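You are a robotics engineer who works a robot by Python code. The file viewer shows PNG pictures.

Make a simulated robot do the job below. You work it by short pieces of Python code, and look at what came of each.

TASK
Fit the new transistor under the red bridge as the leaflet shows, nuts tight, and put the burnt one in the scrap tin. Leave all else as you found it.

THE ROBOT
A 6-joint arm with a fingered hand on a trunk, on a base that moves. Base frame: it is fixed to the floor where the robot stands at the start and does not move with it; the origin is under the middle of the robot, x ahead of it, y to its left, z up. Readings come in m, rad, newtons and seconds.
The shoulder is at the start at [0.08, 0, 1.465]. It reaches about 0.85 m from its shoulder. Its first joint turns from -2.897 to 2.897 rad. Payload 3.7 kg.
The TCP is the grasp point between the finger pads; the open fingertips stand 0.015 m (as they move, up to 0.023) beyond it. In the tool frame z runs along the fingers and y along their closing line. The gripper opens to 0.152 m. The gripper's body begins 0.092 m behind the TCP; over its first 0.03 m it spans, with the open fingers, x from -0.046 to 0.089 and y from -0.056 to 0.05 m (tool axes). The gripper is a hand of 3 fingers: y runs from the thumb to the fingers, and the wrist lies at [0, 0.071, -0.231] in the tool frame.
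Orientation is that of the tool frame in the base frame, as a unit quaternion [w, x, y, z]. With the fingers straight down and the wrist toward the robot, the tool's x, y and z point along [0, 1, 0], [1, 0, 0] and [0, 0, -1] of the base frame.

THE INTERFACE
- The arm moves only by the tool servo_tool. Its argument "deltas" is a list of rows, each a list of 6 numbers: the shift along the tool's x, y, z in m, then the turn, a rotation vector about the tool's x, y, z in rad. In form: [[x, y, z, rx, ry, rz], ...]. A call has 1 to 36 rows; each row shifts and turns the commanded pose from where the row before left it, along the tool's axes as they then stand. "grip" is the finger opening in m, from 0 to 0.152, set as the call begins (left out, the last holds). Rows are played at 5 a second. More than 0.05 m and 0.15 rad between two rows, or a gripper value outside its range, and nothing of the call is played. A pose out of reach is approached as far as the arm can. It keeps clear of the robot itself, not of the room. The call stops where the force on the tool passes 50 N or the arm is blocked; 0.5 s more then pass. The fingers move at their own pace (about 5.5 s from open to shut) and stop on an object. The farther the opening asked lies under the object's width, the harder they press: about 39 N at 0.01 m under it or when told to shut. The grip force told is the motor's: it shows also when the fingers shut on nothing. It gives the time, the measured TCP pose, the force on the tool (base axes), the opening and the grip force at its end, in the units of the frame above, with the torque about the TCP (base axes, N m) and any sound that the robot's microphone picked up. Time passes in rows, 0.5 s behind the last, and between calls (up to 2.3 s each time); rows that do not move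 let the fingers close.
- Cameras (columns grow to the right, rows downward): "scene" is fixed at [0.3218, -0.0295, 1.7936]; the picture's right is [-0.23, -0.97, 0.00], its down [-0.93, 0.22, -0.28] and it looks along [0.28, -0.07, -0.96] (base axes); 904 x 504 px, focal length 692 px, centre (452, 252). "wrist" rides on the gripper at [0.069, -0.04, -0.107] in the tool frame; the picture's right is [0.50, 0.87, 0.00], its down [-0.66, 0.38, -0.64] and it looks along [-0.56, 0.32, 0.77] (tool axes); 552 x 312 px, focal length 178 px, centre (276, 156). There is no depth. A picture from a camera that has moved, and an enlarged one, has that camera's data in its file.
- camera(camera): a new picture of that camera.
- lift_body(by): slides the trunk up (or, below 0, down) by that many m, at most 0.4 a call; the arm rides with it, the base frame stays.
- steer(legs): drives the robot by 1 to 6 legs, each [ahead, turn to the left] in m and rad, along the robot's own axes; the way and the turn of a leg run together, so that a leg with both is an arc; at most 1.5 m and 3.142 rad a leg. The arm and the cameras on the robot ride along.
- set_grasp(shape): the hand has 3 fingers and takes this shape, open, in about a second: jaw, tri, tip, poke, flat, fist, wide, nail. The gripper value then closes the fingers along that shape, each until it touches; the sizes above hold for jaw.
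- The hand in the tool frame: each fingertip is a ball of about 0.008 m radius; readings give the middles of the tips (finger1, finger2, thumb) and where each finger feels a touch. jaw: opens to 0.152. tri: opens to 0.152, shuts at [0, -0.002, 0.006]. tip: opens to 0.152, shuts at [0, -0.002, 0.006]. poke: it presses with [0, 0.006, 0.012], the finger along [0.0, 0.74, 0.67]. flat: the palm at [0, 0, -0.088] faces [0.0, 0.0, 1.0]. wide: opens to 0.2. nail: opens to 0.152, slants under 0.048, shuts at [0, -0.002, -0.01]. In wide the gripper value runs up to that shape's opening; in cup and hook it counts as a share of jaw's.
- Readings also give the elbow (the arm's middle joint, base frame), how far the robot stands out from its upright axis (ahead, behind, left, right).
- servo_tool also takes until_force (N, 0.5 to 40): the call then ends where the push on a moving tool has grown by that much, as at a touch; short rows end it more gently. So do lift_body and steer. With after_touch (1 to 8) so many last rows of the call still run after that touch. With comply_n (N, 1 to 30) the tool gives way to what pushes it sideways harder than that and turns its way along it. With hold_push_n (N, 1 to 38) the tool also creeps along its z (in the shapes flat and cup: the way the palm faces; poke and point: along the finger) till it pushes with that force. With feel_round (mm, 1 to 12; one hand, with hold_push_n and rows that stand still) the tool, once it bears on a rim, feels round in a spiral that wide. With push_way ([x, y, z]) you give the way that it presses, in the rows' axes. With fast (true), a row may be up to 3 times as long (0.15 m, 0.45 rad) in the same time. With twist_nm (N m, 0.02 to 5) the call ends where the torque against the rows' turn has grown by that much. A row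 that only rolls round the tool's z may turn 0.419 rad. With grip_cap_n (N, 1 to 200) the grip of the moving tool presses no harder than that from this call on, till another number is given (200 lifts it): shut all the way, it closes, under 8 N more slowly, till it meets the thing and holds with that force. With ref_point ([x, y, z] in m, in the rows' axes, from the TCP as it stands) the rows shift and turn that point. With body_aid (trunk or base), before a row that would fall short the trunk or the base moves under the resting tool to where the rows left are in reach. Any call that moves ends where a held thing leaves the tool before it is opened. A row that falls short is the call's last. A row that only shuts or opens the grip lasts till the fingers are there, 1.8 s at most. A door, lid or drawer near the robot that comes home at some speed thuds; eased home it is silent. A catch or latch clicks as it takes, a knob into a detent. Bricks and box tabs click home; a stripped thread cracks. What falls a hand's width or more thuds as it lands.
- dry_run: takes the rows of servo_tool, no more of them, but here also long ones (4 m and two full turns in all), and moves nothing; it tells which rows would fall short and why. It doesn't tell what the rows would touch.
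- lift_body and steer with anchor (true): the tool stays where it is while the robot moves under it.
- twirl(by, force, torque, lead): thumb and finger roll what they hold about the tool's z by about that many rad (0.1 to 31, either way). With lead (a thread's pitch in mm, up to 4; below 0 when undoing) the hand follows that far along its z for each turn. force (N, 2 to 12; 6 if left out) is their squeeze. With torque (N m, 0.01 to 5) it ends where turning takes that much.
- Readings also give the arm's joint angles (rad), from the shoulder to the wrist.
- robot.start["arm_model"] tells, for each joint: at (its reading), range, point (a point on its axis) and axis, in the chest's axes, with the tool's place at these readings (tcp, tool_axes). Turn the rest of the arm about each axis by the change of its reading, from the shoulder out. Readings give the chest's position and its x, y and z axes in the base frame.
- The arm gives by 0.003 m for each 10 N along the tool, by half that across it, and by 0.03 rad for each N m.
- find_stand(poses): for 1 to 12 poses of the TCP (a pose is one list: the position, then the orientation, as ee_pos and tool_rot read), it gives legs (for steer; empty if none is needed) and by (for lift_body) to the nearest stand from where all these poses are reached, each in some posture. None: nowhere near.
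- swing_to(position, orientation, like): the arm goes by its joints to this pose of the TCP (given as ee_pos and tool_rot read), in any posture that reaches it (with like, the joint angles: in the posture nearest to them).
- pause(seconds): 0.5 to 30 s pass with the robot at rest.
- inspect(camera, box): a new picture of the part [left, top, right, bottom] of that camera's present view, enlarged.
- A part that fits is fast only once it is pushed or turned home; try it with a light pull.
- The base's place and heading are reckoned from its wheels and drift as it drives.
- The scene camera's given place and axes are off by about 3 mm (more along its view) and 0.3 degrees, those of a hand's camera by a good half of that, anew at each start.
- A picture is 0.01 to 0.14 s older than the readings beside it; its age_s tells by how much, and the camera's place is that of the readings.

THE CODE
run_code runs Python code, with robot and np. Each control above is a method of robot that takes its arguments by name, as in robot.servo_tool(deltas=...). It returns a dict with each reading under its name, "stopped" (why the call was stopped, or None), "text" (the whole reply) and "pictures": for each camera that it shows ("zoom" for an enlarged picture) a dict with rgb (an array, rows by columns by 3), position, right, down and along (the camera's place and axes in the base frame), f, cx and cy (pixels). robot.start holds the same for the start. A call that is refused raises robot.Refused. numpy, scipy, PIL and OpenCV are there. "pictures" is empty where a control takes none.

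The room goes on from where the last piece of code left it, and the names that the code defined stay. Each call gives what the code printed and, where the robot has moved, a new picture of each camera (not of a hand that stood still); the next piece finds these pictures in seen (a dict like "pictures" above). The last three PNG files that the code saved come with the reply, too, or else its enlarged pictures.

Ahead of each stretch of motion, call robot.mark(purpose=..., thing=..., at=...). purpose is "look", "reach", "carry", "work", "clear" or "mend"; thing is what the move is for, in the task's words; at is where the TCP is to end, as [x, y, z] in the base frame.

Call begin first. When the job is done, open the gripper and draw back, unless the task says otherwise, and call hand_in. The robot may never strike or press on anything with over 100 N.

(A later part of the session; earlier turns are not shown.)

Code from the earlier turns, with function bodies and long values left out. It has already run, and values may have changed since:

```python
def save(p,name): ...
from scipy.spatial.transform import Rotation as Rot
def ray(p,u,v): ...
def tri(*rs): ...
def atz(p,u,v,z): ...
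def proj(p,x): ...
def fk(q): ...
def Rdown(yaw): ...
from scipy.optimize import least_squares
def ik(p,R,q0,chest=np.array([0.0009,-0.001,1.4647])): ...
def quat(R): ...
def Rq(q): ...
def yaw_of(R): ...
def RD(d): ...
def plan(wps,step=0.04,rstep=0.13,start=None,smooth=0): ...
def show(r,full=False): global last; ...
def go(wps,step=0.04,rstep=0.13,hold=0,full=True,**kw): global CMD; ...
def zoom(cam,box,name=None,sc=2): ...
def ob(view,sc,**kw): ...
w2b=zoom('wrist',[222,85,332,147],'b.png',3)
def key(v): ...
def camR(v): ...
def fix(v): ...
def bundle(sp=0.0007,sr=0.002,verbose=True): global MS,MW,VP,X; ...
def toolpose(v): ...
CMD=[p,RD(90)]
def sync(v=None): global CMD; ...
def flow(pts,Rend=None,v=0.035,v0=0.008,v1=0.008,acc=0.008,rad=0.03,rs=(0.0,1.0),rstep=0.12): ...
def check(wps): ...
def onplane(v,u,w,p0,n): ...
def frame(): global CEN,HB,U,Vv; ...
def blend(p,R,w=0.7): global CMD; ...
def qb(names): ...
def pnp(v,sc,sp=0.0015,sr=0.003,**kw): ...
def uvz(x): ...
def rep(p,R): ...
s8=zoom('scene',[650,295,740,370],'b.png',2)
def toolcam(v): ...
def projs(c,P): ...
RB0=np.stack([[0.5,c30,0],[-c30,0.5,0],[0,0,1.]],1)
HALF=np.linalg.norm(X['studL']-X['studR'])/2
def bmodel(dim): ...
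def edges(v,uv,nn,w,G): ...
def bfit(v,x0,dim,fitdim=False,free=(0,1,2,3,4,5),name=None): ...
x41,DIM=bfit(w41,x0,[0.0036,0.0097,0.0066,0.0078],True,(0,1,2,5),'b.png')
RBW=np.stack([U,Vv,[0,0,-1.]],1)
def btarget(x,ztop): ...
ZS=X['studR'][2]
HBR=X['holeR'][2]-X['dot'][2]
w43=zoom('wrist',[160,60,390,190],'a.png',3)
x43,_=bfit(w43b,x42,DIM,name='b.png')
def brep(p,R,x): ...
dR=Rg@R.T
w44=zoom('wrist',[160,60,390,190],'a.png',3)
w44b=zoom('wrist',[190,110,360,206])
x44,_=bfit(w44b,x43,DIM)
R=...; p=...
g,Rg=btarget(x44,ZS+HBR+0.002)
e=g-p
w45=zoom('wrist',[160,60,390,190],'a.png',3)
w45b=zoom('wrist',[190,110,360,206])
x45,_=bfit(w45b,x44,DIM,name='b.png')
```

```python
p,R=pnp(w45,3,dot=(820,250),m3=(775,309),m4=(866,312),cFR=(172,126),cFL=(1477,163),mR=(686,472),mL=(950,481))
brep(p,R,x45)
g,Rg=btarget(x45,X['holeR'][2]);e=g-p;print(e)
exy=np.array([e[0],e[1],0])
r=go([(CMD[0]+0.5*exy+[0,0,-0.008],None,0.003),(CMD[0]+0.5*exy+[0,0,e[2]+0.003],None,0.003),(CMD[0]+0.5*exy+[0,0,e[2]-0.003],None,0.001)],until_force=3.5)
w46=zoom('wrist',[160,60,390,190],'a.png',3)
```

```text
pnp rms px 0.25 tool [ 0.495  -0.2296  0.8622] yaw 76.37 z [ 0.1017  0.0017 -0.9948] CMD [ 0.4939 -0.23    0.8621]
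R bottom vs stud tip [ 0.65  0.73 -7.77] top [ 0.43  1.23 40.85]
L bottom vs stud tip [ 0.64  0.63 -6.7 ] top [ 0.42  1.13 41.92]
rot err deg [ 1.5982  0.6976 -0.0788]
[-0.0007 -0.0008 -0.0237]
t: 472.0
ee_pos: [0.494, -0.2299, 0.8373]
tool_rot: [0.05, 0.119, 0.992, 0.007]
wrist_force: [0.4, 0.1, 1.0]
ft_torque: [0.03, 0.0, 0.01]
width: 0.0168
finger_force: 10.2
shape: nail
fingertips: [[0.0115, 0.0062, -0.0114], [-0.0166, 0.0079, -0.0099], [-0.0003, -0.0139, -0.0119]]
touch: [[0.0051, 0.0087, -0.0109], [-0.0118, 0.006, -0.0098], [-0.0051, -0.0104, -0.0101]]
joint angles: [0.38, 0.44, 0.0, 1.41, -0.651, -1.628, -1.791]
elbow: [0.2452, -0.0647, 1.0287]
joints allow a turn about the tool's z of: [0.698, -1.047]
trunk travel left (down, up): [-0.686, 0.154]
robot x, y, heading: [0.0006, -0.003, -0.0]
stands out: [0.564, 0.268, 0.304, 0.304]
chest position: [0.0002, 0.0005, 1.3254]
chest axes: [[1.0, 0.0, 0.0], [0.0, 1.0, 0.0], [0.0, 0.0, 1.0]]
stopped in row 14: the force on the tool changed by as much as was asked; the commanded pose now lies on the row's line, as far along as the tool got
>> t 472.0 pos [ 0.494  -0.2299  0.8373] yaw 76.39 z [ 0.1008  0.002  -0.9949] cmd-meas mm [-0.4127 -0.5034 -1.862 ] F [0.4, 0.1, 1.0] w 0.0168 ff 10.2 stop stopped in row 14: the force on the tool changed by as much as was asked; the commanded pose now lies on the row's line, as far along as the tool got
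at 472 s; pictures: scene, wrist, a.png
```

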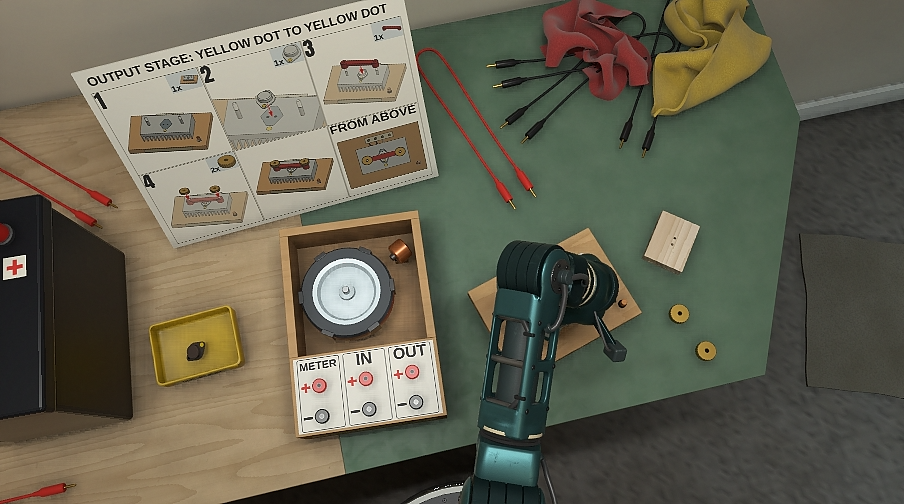

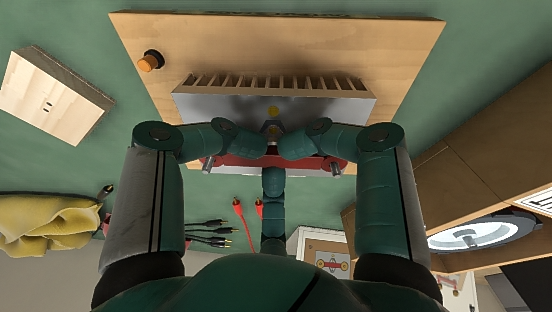

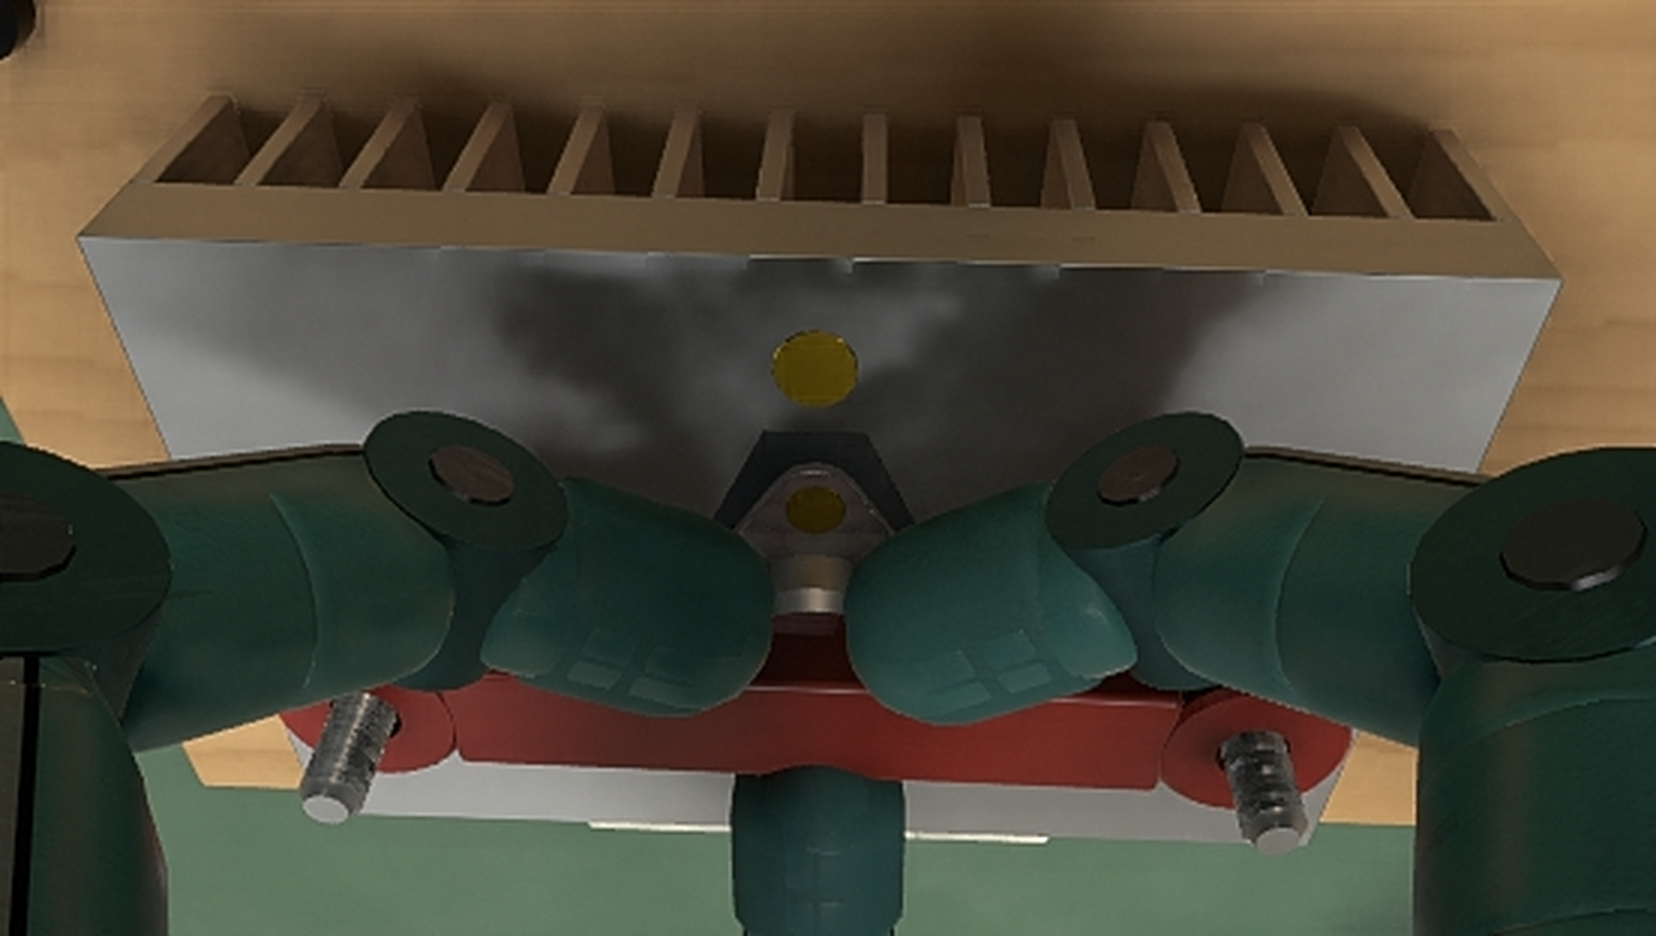

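```python
p,R=pnp(w46,3,dot=(815,369),m3=(764,430),m4=(867,433),cFR=(77,235),cFL=(1564,280),studR=(324,808),studL=(1277,840))
brep(p,R,x45)
CMD=[p,R]
ZMAT=X['pR'][2]-HBR;print(ZMAT)
N1=atz(fix(s8),701/2,247/2,ZMAT+0.010);N2=atz(fix(s8),1065/2,747/2,ZMAT+0.010);print(N1,N2)
robot.mark(purpose='clear',thing='red bridge',at=[p[0],p[1],p[2]+0.003])
r=go([(p,None),(p+[0,0,0.003],None,0.0015)],grip=0.038,full=False)
p=CMD[0].copy()
g=N1+0.0007*RD(100)[:,1]
wps=flow([(p[0],p[1],0.885),(g[0],g[1],0.865),(g[0],g[1],0.802)],100,rad=0.03,v=0.033,rs=(0.2,0.85))
assert check(wps)
robot.mark(purpose='reach',thing='right nut',at=[g[0],g[1],0.7795])
r=go(wps,full=False)
w47=zoom('wrist',[190,90,360,186],'a.png',3)
s10=zoom('scene',[500,255,620,339],'b.png',2)
print(toolpose(w47))
```

```text
pnp rms px 0.16 tool [ 0.4947 -0.2301  0.8397] yaw 76.41 z [ 0.1018  0.0012 -0.9948] CMD [ 0.4944 -0.2301  0.8386]
R bottom vs stud tip [  0.27   0.34 -30.24] top [ 0.06  0.84 18.39]
L bottom vs stud tip [  0.26   0.18 -29.22] top [ 0.06  0.68 19.41]
rot err deg [ 1.6035  0.6638 -0.1152]
0.7817138533022988
[ 0.4417 -0.4071  0.7917] [ 0.3804 -0.4278  0.7917]
>> t 473.8 pos [ 0.4933 -0.2323  0.8411] yaw 76.39 z [ 0.1008  0.002  -0.9949] cmd-meas mm [1.4295 2.2233 1.6295] F [0.0, 0.6, -0.1] w 0.0386 ff 0.0 stop None
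rows 13 worst 0.0 qmin [ 0.3787  0.4474  0.      0.9727 -0.6576 -1.7266 -2.4545] qmax [ 0.7681  0.607   0.      1.5165 -0.425  -1.0319 -1.8134]
>> t 476.8 pos [ 0.4417 -0.408   0.8037] yaw 100.21 z [-0.0025  0.0058 -1.    ] cmd-meas mm [-0.0823  1.621  -1.7   ] F [1.0, -0.3, -0.1] w 0.0386 ff 0.2 stop None
(array([ 0.4425, -0.4074,  0.8047]), array([[-0.9839, -0.1789,  0.0017],
       [-0.1789,  0.9839,  0.0056],
       [-0.0027,  0.0052, -1.    ]]))
at 477 s; pictures: scene, wrist, a.png, b.png
```

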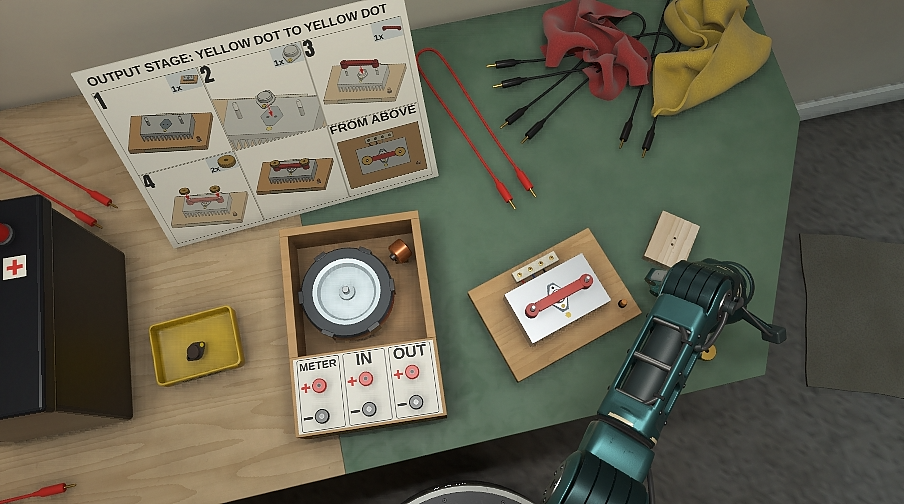

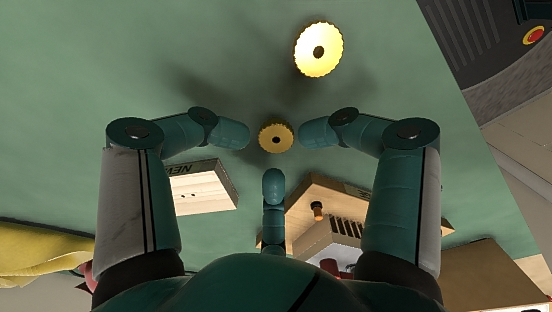

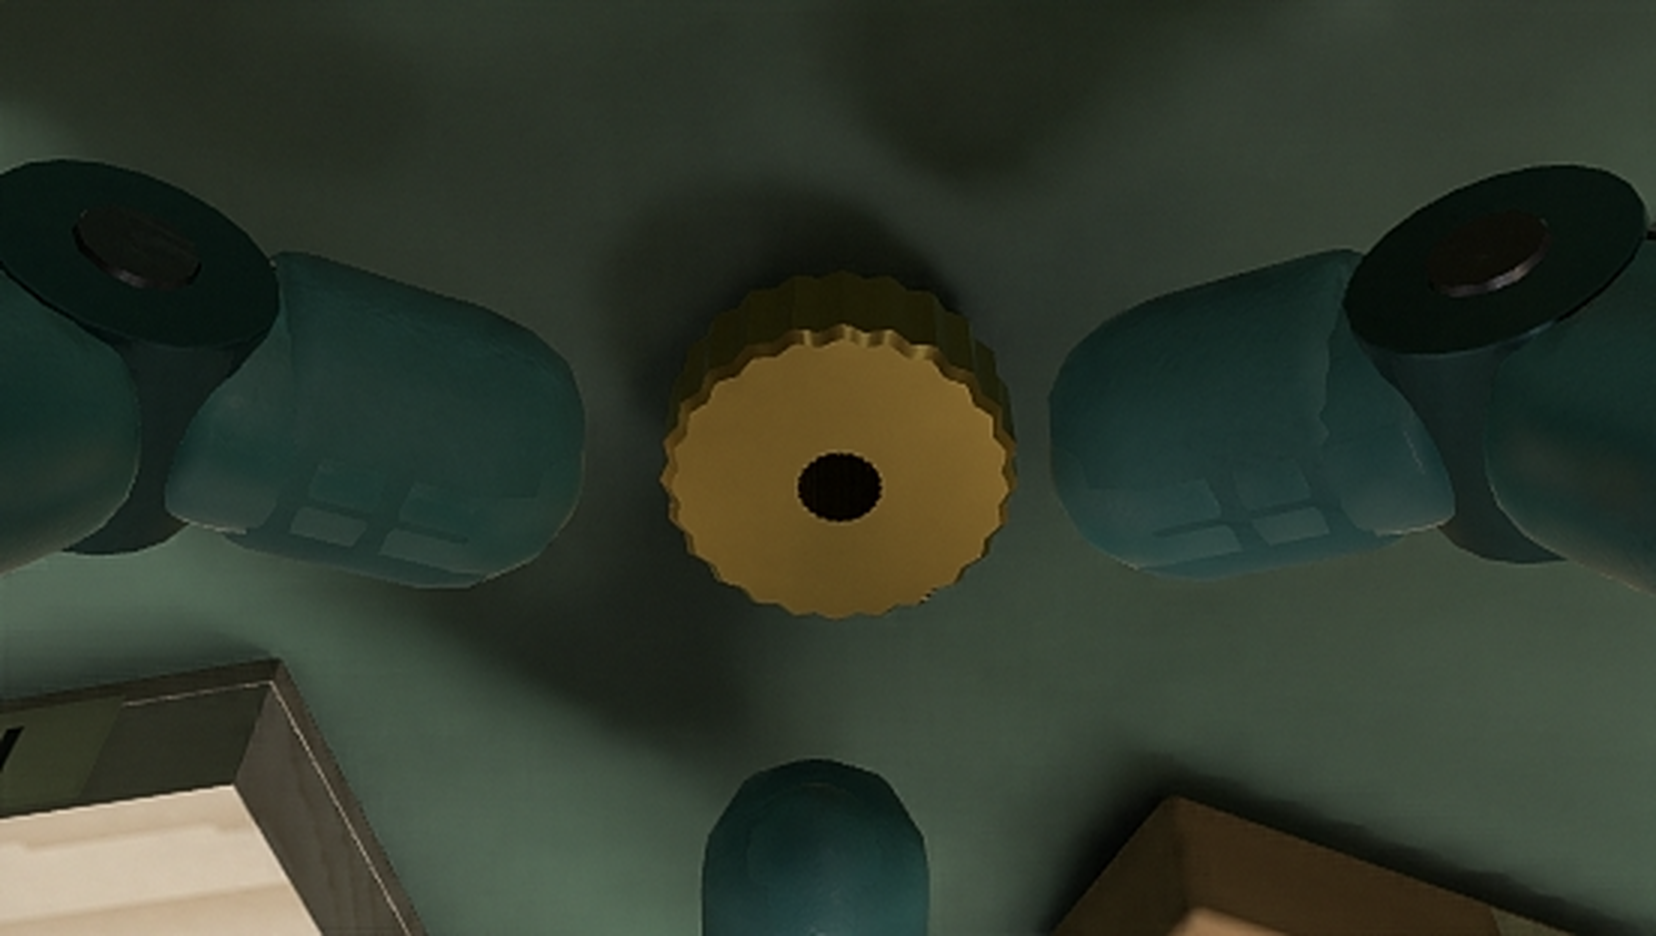

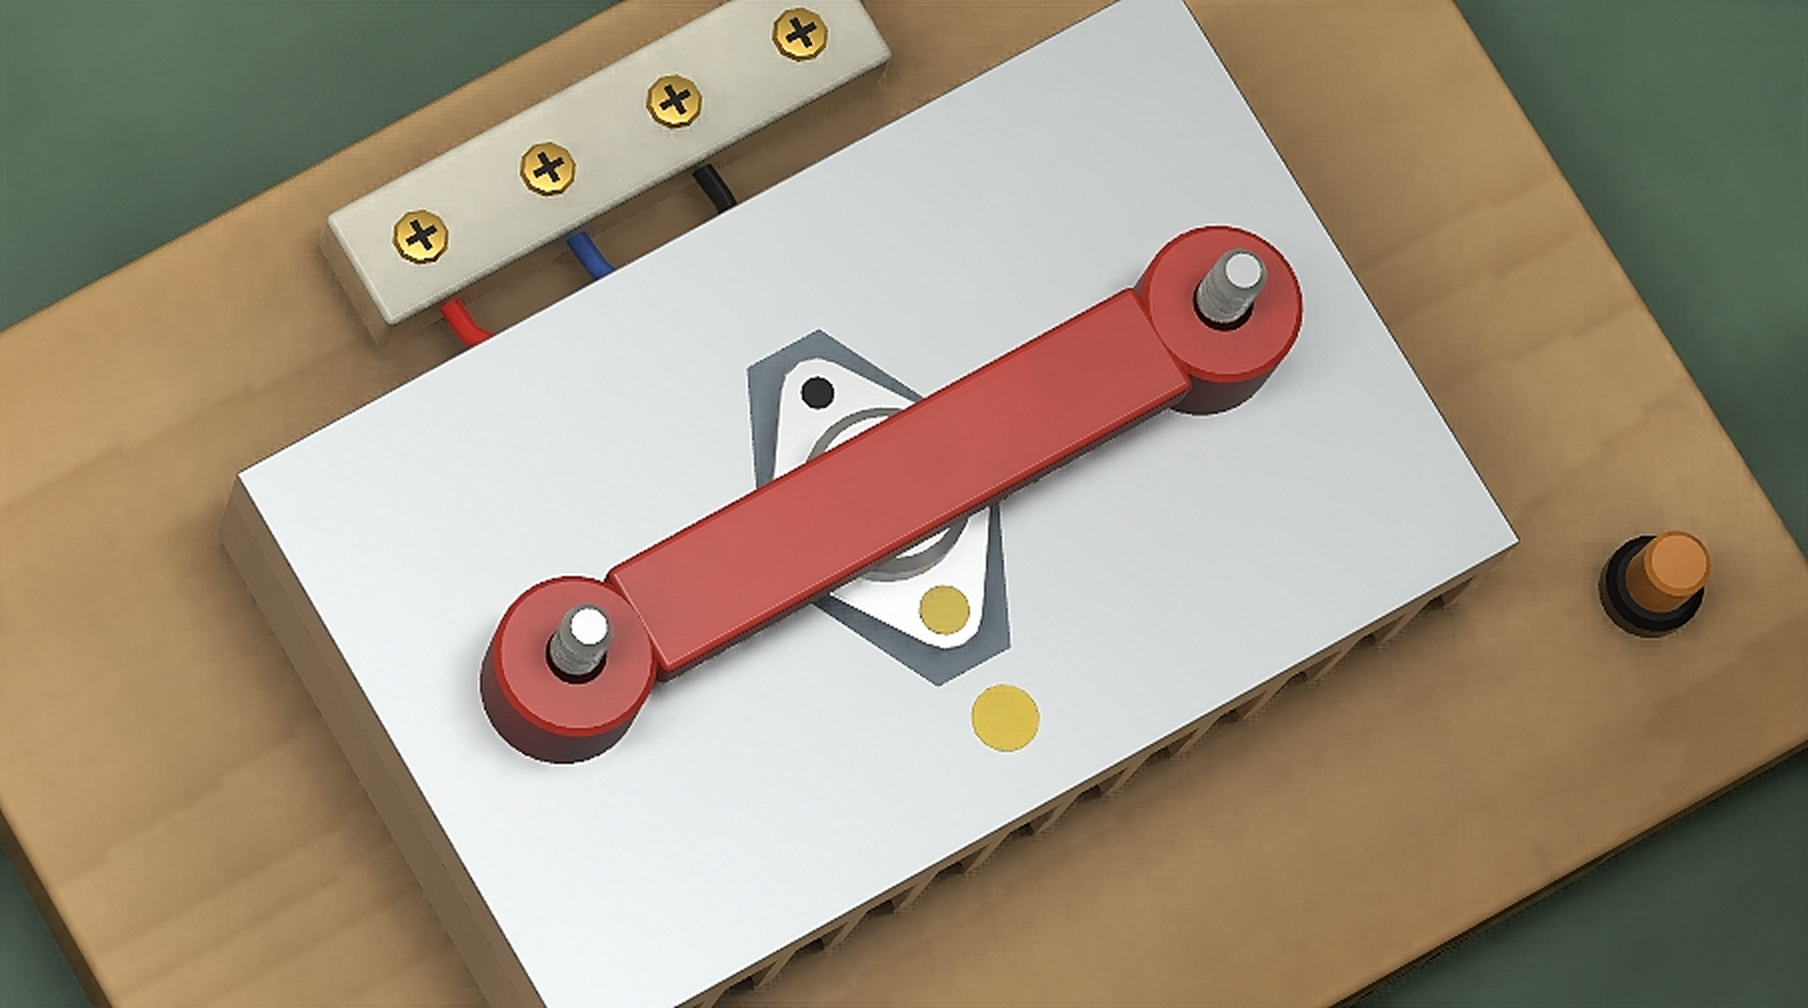

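```python
p,R=toolpose(w47);n=atz(fix(w47),840/3,487/3,ZMAT+0.010);print(n,tri(ray(fix(w47),840/3,487/3),ray(fix(s8),701/2,247/2)))
e=n+0.0007*RD(100)[:,1]-p;print(e)
t=CMD[0]+0.7*np.array([e[0],e[1],0]);dz=p[2]-CMD[0][2]
r=go([((t[0],t[1],0.793-dz),100,0.006),((t[0],t[1],0.7805-dz),100,0.004)],until_force=3.5)
w48=zoom('wrist',[220,120,330,182],'a.png',3)
print(toolpose(w48))
```

```text
[ 0.4445 -0.4032  0.7917] (array([ 0.4415, -0.4054,  0.7967]), [0.00036697458439178323, 0.00036697458439183457])
[ 0.0019  0.0049 -0.013 ]
t: 478.6
ee_pos: [0.4428, -0.4048, 0.7779]
tool_rot: [-0.001, -0.089, 0.996, 0.002]
wrist_force: [-0.1, -0.9, 1.8]
ft_torque: [-0.02, 0.03, 0.01]
width: 0.0387
finger_force: 0.1
shape: nail
fingertips: [[0.0247, 0.0138, -0.0105], [-0.0245, 0.013, -0.0104], [0.0, -0.0276, -0.0097]]
touch: [[0.0204, 0.0104, -0.002], -, [-0.0003, -0.0266, -0.0015]]
joint angles: [0.764, 0.621, 0.0, 0.857, -0.483, -0.944, -2.334]
elbow: [0.2451, -0.1571, 1.0694]
joints allow a turn about the tool's z of: [0.524, -0.349]
trunk travel left (down, up): [-0.686, 0.154]
robot x, y, heading: [0.0006, -0.003, -0.0]
stands out: [0.51, 0.268, 0.304, 0.484]
chest position: [-0.0002, 0.0005, 1.3255]
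chest axes: [[1.0, 0.0, 0.0003], [0.0, 1.0, 0.0], [-0.0003, 0.0, 1.0]]
>> t 478.6 pos [ 0.4428 -0.4048  0.7779] yaw 100.21 z [-0.0023  0.0038 -1.    ] cmd-meas mm [ 0.122   1.8582 -0.0966] F [-0.1, -0.9, 1.8] w 0.0387 ff 0.1 stop None
(array([ 0.4425, -0.4029,  0.7801]), array([[-0.9842, -0.1768, -0.0001],
       [-0.1768,  0.9842,  0.005 ],
       [-0.0008,  0.0049, -1.    ]]))
at 479 s; pictures: scene, wrist, a.png
```

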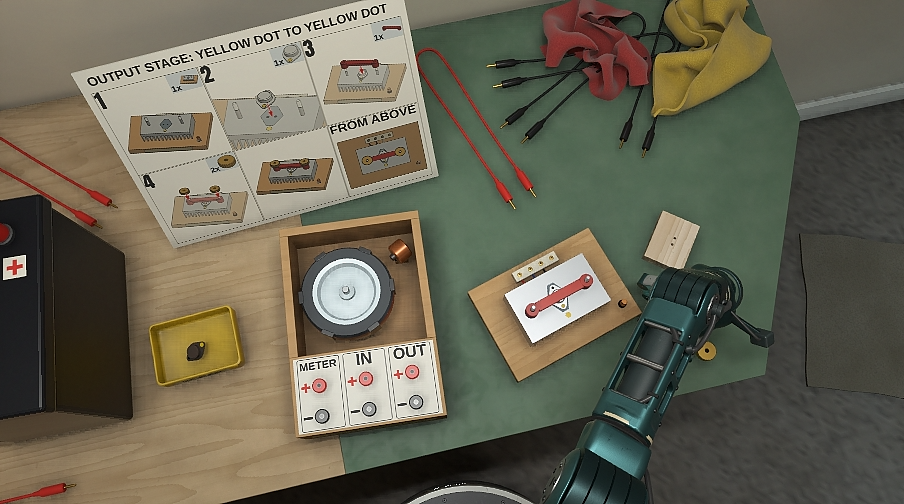

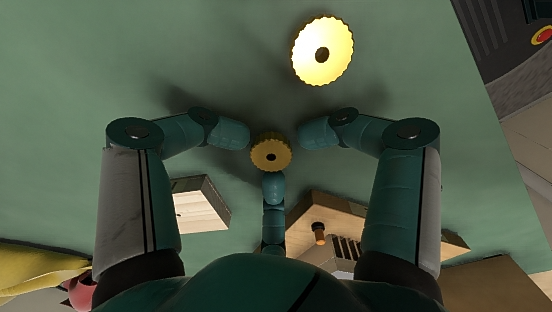

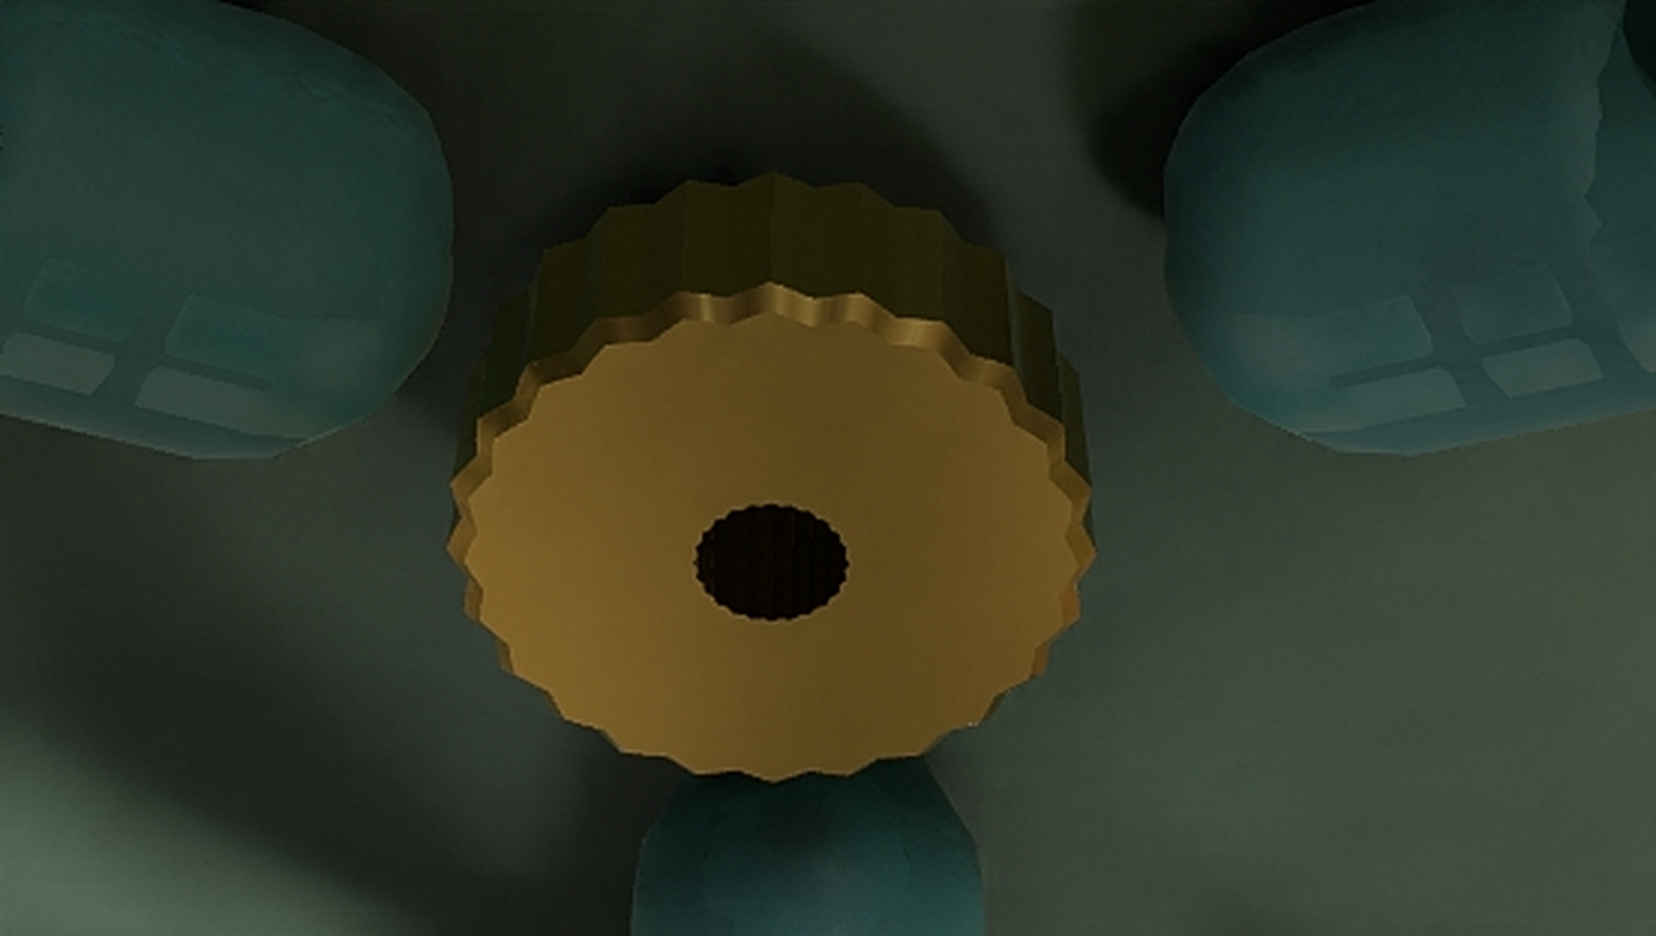

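```python
tips48=[(772,313),(855,320),(940,347),(1005,388),(1050,441),(1072,500),(1076,565),(1064,623),(1032,677),(985,720),(924,755),(853,776),(775,783),(697,775),(623,753),(562,717),(514,673),(481,617),(467,557),(470,497),(493,439),(540,383),(607,344),(688,320)]
def nfit(v,tips,ks,hole,bots=(),bks=(),rt=None,hb=None,zfix=None):
    c=toolcam(v);uv=np.array(list(tips)+[hole]+list(bots))/3
    def pts(x,rt,hb):
        a=np.radians(15*np.array(ks))+x[5];P=[np.stack([rt*np.sin(a),-rt*np.cos(a),0*a],1),np.zeros((1,3))]
        if len(bks): a=np.radians(15*np.array(bks))+x[5];r2=rt+0.0008;P.append(np.stack([r2*np.sin(a),-r2*np.cos(a),0*a+hb],1))
        return (np.vstack(P)@Rot.from_rotvec([x[3],x[4],0]).as_matrix().T+x[:3])@RB0.T
    f=lambda z:np.r_[(projs(c,pts(z[:6],rt or z[6],hb or z[7]))-uv).ravel(),0 if zfix is None else (z[2]-zfix)*1e5]
    s=least_squares(f,[0,0,-0.013,0,0,0,0.0135,0.009],x_scale=1e-3);z=s.x
    print('rms',np.sqrt(np.mean(s.fun**2)).round(2),'top centre UVz',z[:3]*1000,'tool',RB0@z[:3]*1000,'tilt deg',np.degrees(z[3:5]),'rt,hb',z[6:]*1000)
    return RB0@z[:3],RB0@Rot.from_rotvec([z[3],z[4],0]).as_matrix()[:,2]
# tooth radius from the early picture with the nut on its stud
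F=fix(w2b);zt_=X['nutR'][2]
print([round(np.linalg.norm(atz(F,u/3,v/3,zt_)-atz(F,734/3,580/3,zt_))*1000,2) for u,v in [(735,351),(740,793),(490,580),(974,585),(494,517),(969,522)]])
nfit(w48,tips48,range(24),(771,562),[(775,172),(861,182),(939,211),(686,180),(609,208)],[0,1,2,-1,-2],rt=0.0134)
R=CMD[1]
r=go([(CMD[0]+R@RB0@[-0.001,0,-0.0013],None)],full=False)
r=go([],hold=4,grip=0.0,grip_cap_n=8)
w49=zoom('wrist',[220,120,330,182],'a.png',3)
```

```text
[np.float64(13.4), np.float64(14.02), np.float64(13.44), np.float64(13.22), np.float64(13.47), np.float64(13.29)]
rms 0.75 top centre UVz [ -1.2721  -3.3064 -17.6017] tool [  2.2274  -2.7549 -17.6017] tilt deg [ 0.3045 -0.4397] rt,hb [-27.845    8.9623]
>> t 479.0 pos [ 0.4434 -0.4038  0.7784] yaw 100.21 z [-0.0025  0.0058 -1.    ] cmd-meas mm [0.1648 0.0922 0.7034] F [-1.3, 0.0, 0.8] w 0.0386 ff 0.0 stop None
t: 481.0
ee_pos: [0.4434, -0.4039, 0.7783]
tool_rot: [-0.001, -0.089, 0.996, 0.003]
wrist_force: [-0.3, -0.8, -0.3]
mean force: [-0.18, 0.01, 0.4]
ft_torque: [0.0, 0.05, 0.0]
width: 0.0242
finger_force: 5.4
shape: nail
fingertips: [[0.0183, 0.0102, -0.0096], [-0.0152, 0.0098, -0.0107], [0.0003, -0.0213, -0.0098]]
touch: [[0.0135, 0.0064, -0.0098], [-0.0092, 0.0058, -0.0108], [0.0002, -0.0147, -0.01]]
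joint angles: [0.764, 0.625, 0.0, 0.852, -0.483, -0.944, -2.332]
elbow: [0.2454, -0.158, 1.0717]
joints allow a turn about the tool's z of: [0.524, -0.349]
trunk travel left (down, up): [-0.686, 0.154]
robot x, y, heading: [0.0006, -0.003, -0.0]
stands out: [0.506, 0.268, 0.304, 0.482]
chest position: [0.0002, 0.0004, 1.3255]
chest axes: [[1.0, 0.0, 0.0], [0.0, 1.0, 0.0001], [0.0, -0.0001, 1.0]]
>> t 481.0 pos [ 0.4434 -0.4039  0.7783] yaw 100.21 z [-0.0025  0.0058 -1.    ] cmd-meas mm [0.1648 0.1922 0.8034] F [-0.3, -0.8, -0.3] w 0.0242 ff 5.4 stop None
at 481 s; pictures: scene, wrist, a.png
```

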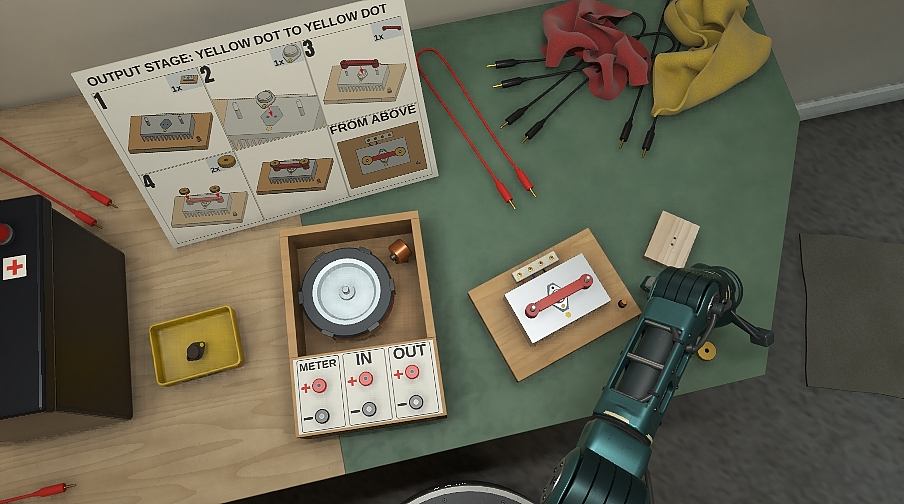

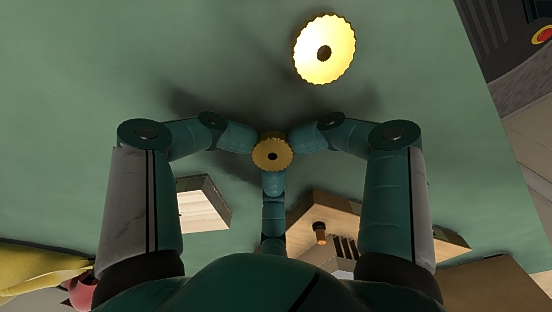

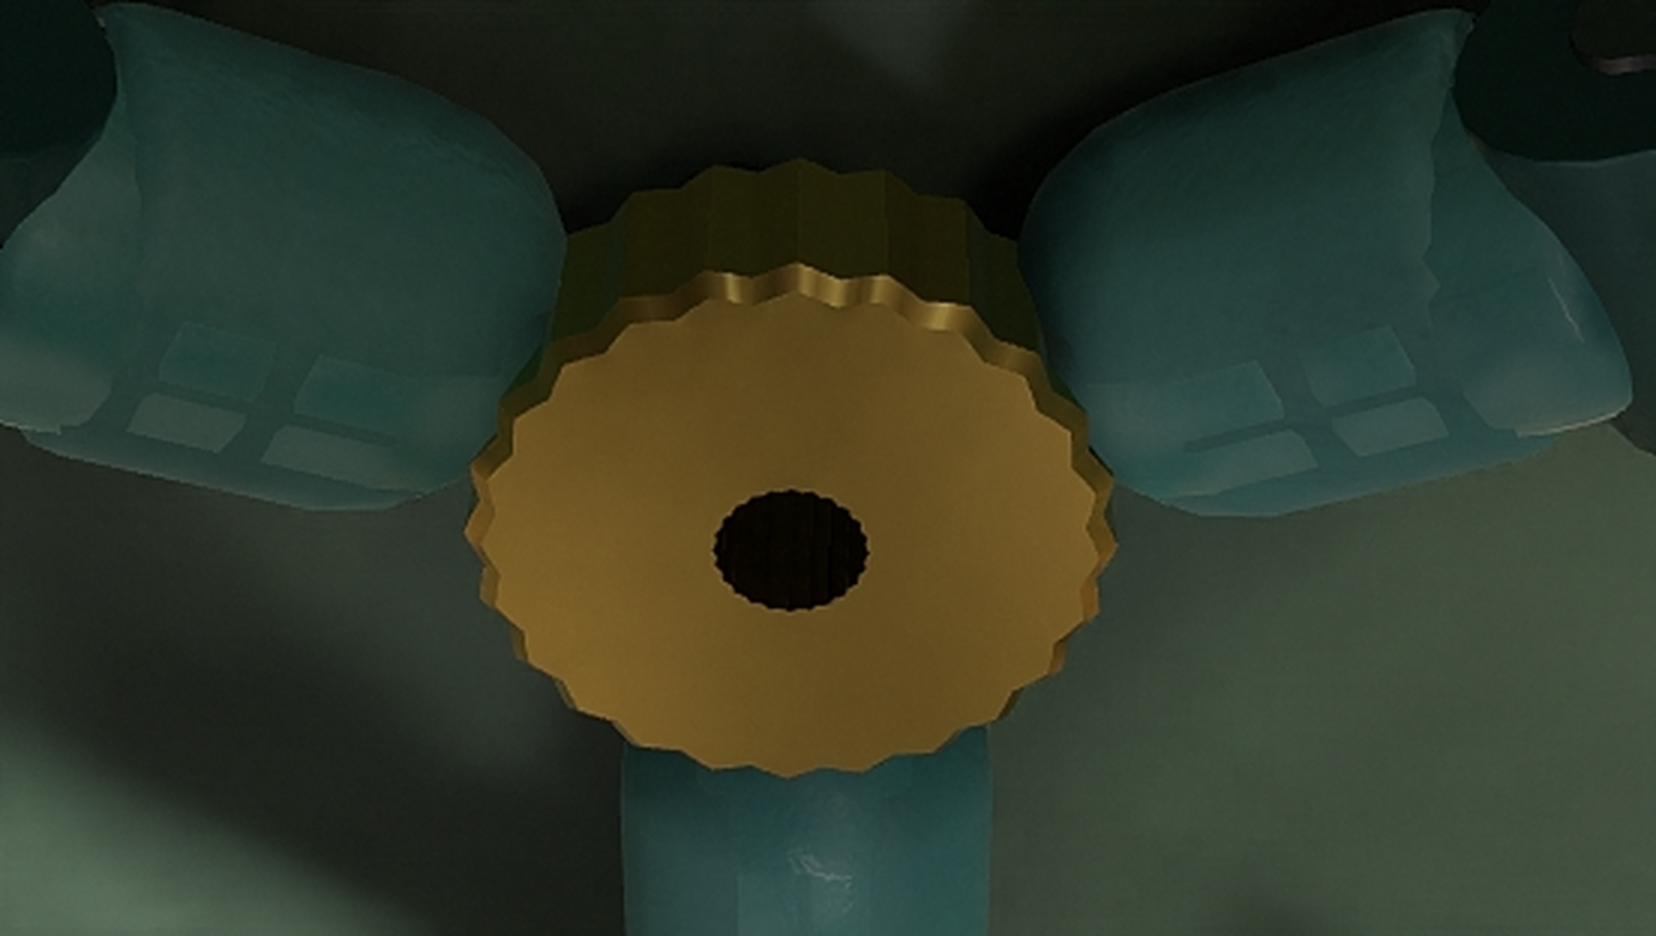

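```python
tips49=[(799,293),(883,302),(963,331),(1028,376),(1073,431),(1095,493),(1098,558),(1085,618),(1050,673),(1002,717),(938,753),(867,773),(787,779),(710,769),(637,746),(577,709),(530,661),(497,603),(485,540),(490,479),(515,419),(561,365),(630,324),(712,300)]
NT,NA=nfit(w49,tips49,range(24),(791,550),[(801,157),(887,169),(965,201),(712,165),(634,192)],[0,1,2,-1,-2],rt=0.0134)
def ntarget(stud,NT,NA,zbot,yaw=90):
    R=RD(yaw);a=R@NA;ax=np.cross(a,[0,0,-1.]);R=Rot.from_rotvec(ax).as_matrix()@R
    return np.array([stud[0],stud[1],zbot])-R@(NT+0.015*NA),R
g,Rg=ntarget(X['studR'],NT,NA,ZS+0.006);print(g,Rg[:,2])
p,R=toolpose(w49);CMD[0]=(CMD[0]+p)/2;p=CMD[0].copy()
wps=flow([(p[0],p[1],0.875),(g[0],g[1],0.89),g],Rg,rad=0.03,v=0.028,v0=0.006,v1=0.005,acc=0.006,rs=(0.15,0.85))
assert check(wps)
robot.mark(purpose='carry',thing='right nut',at=[g[0],g[1],0.852])
r=go(wps,hold=1)
w50=zoom('wrist',[200,40,460,187],'a.png',3)
w50b=zoom('wrist',[220,120,330,182],'b.png',3)
```

```text
rms 0.65 top centre UVz [ -0.4202  -4.0963 -17.778 ] tool [  3.3374  -2.412  -17.778 ] tilt deg [-1.271   0.0064] rt,hb [13.4193  9.0276]
[ 0.5136 -0.2699  0.8671] [-0.0192 -0.0112 -0.9998]
rows 14 worst 0.0 qmin [ 0.4231  0.5882  0.      0.8926 -0.6439 -1.5716 -2.4335] qmax [ 0.7611  0.6149  0.      1.3181 -0.443  -0.9706 -2.0766]
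t: 484.5
ee_pos: [0.5138, -0.2695, 0.8666]
tool_rot: [-0.01, -0.003, 1.0, -0.004]
wrist_force: [1.1, -0.2, -0.4]
ft_torque: [-0.01, 0.04, 0.0]
width: 0.0243
finger_force: 5.4
shape: nail
fingertips: [[0.0183, 0.0102, -0.0096], [-0.0148, 0.0093, -0.0094], [0.0, -0.021, -0.0108]]
touch: [[0.013, 0.0072, -0.0095], [-0.0084, 0.006, -0.0094], [-0.0002, -0.0145, -0.0111]]
joint angles: [0.424, 0.586, 0.0, 1.253, -0.639, -1.524, -2.084]
elbow: [0.2782, -0.0909, 1.0606]
joints allow a turn about the tool's z of: [1.222, -0.873]
trunk travel left (down, up): [-0.686, 0.154]
robot x, y, heading: [0.0006, -0.003, -0.0]
stands out: [0.583, 0.268, 0.304, 0.347]
chest position: [0.0003, 0.0003, 1.3255]
chest axes: [[1.0, 0.0, -0.0001], [0.0, 1.0, 0.0001], [0.0001, -0.0001, 1.0]]
>> t 484.5 pos [ 0.5138 -0.2695  0.8666] yaw 90.35 z [-0.02   -0.0081 -0.9998] cmd-meas mm [-0.1955 -0.3643  0.461 ] F [1.1, -0.2, -0.4] w 0.0243 ff 5.4 stop None
at 484 s; pictures: scene, wrist, a.png, b.png
```

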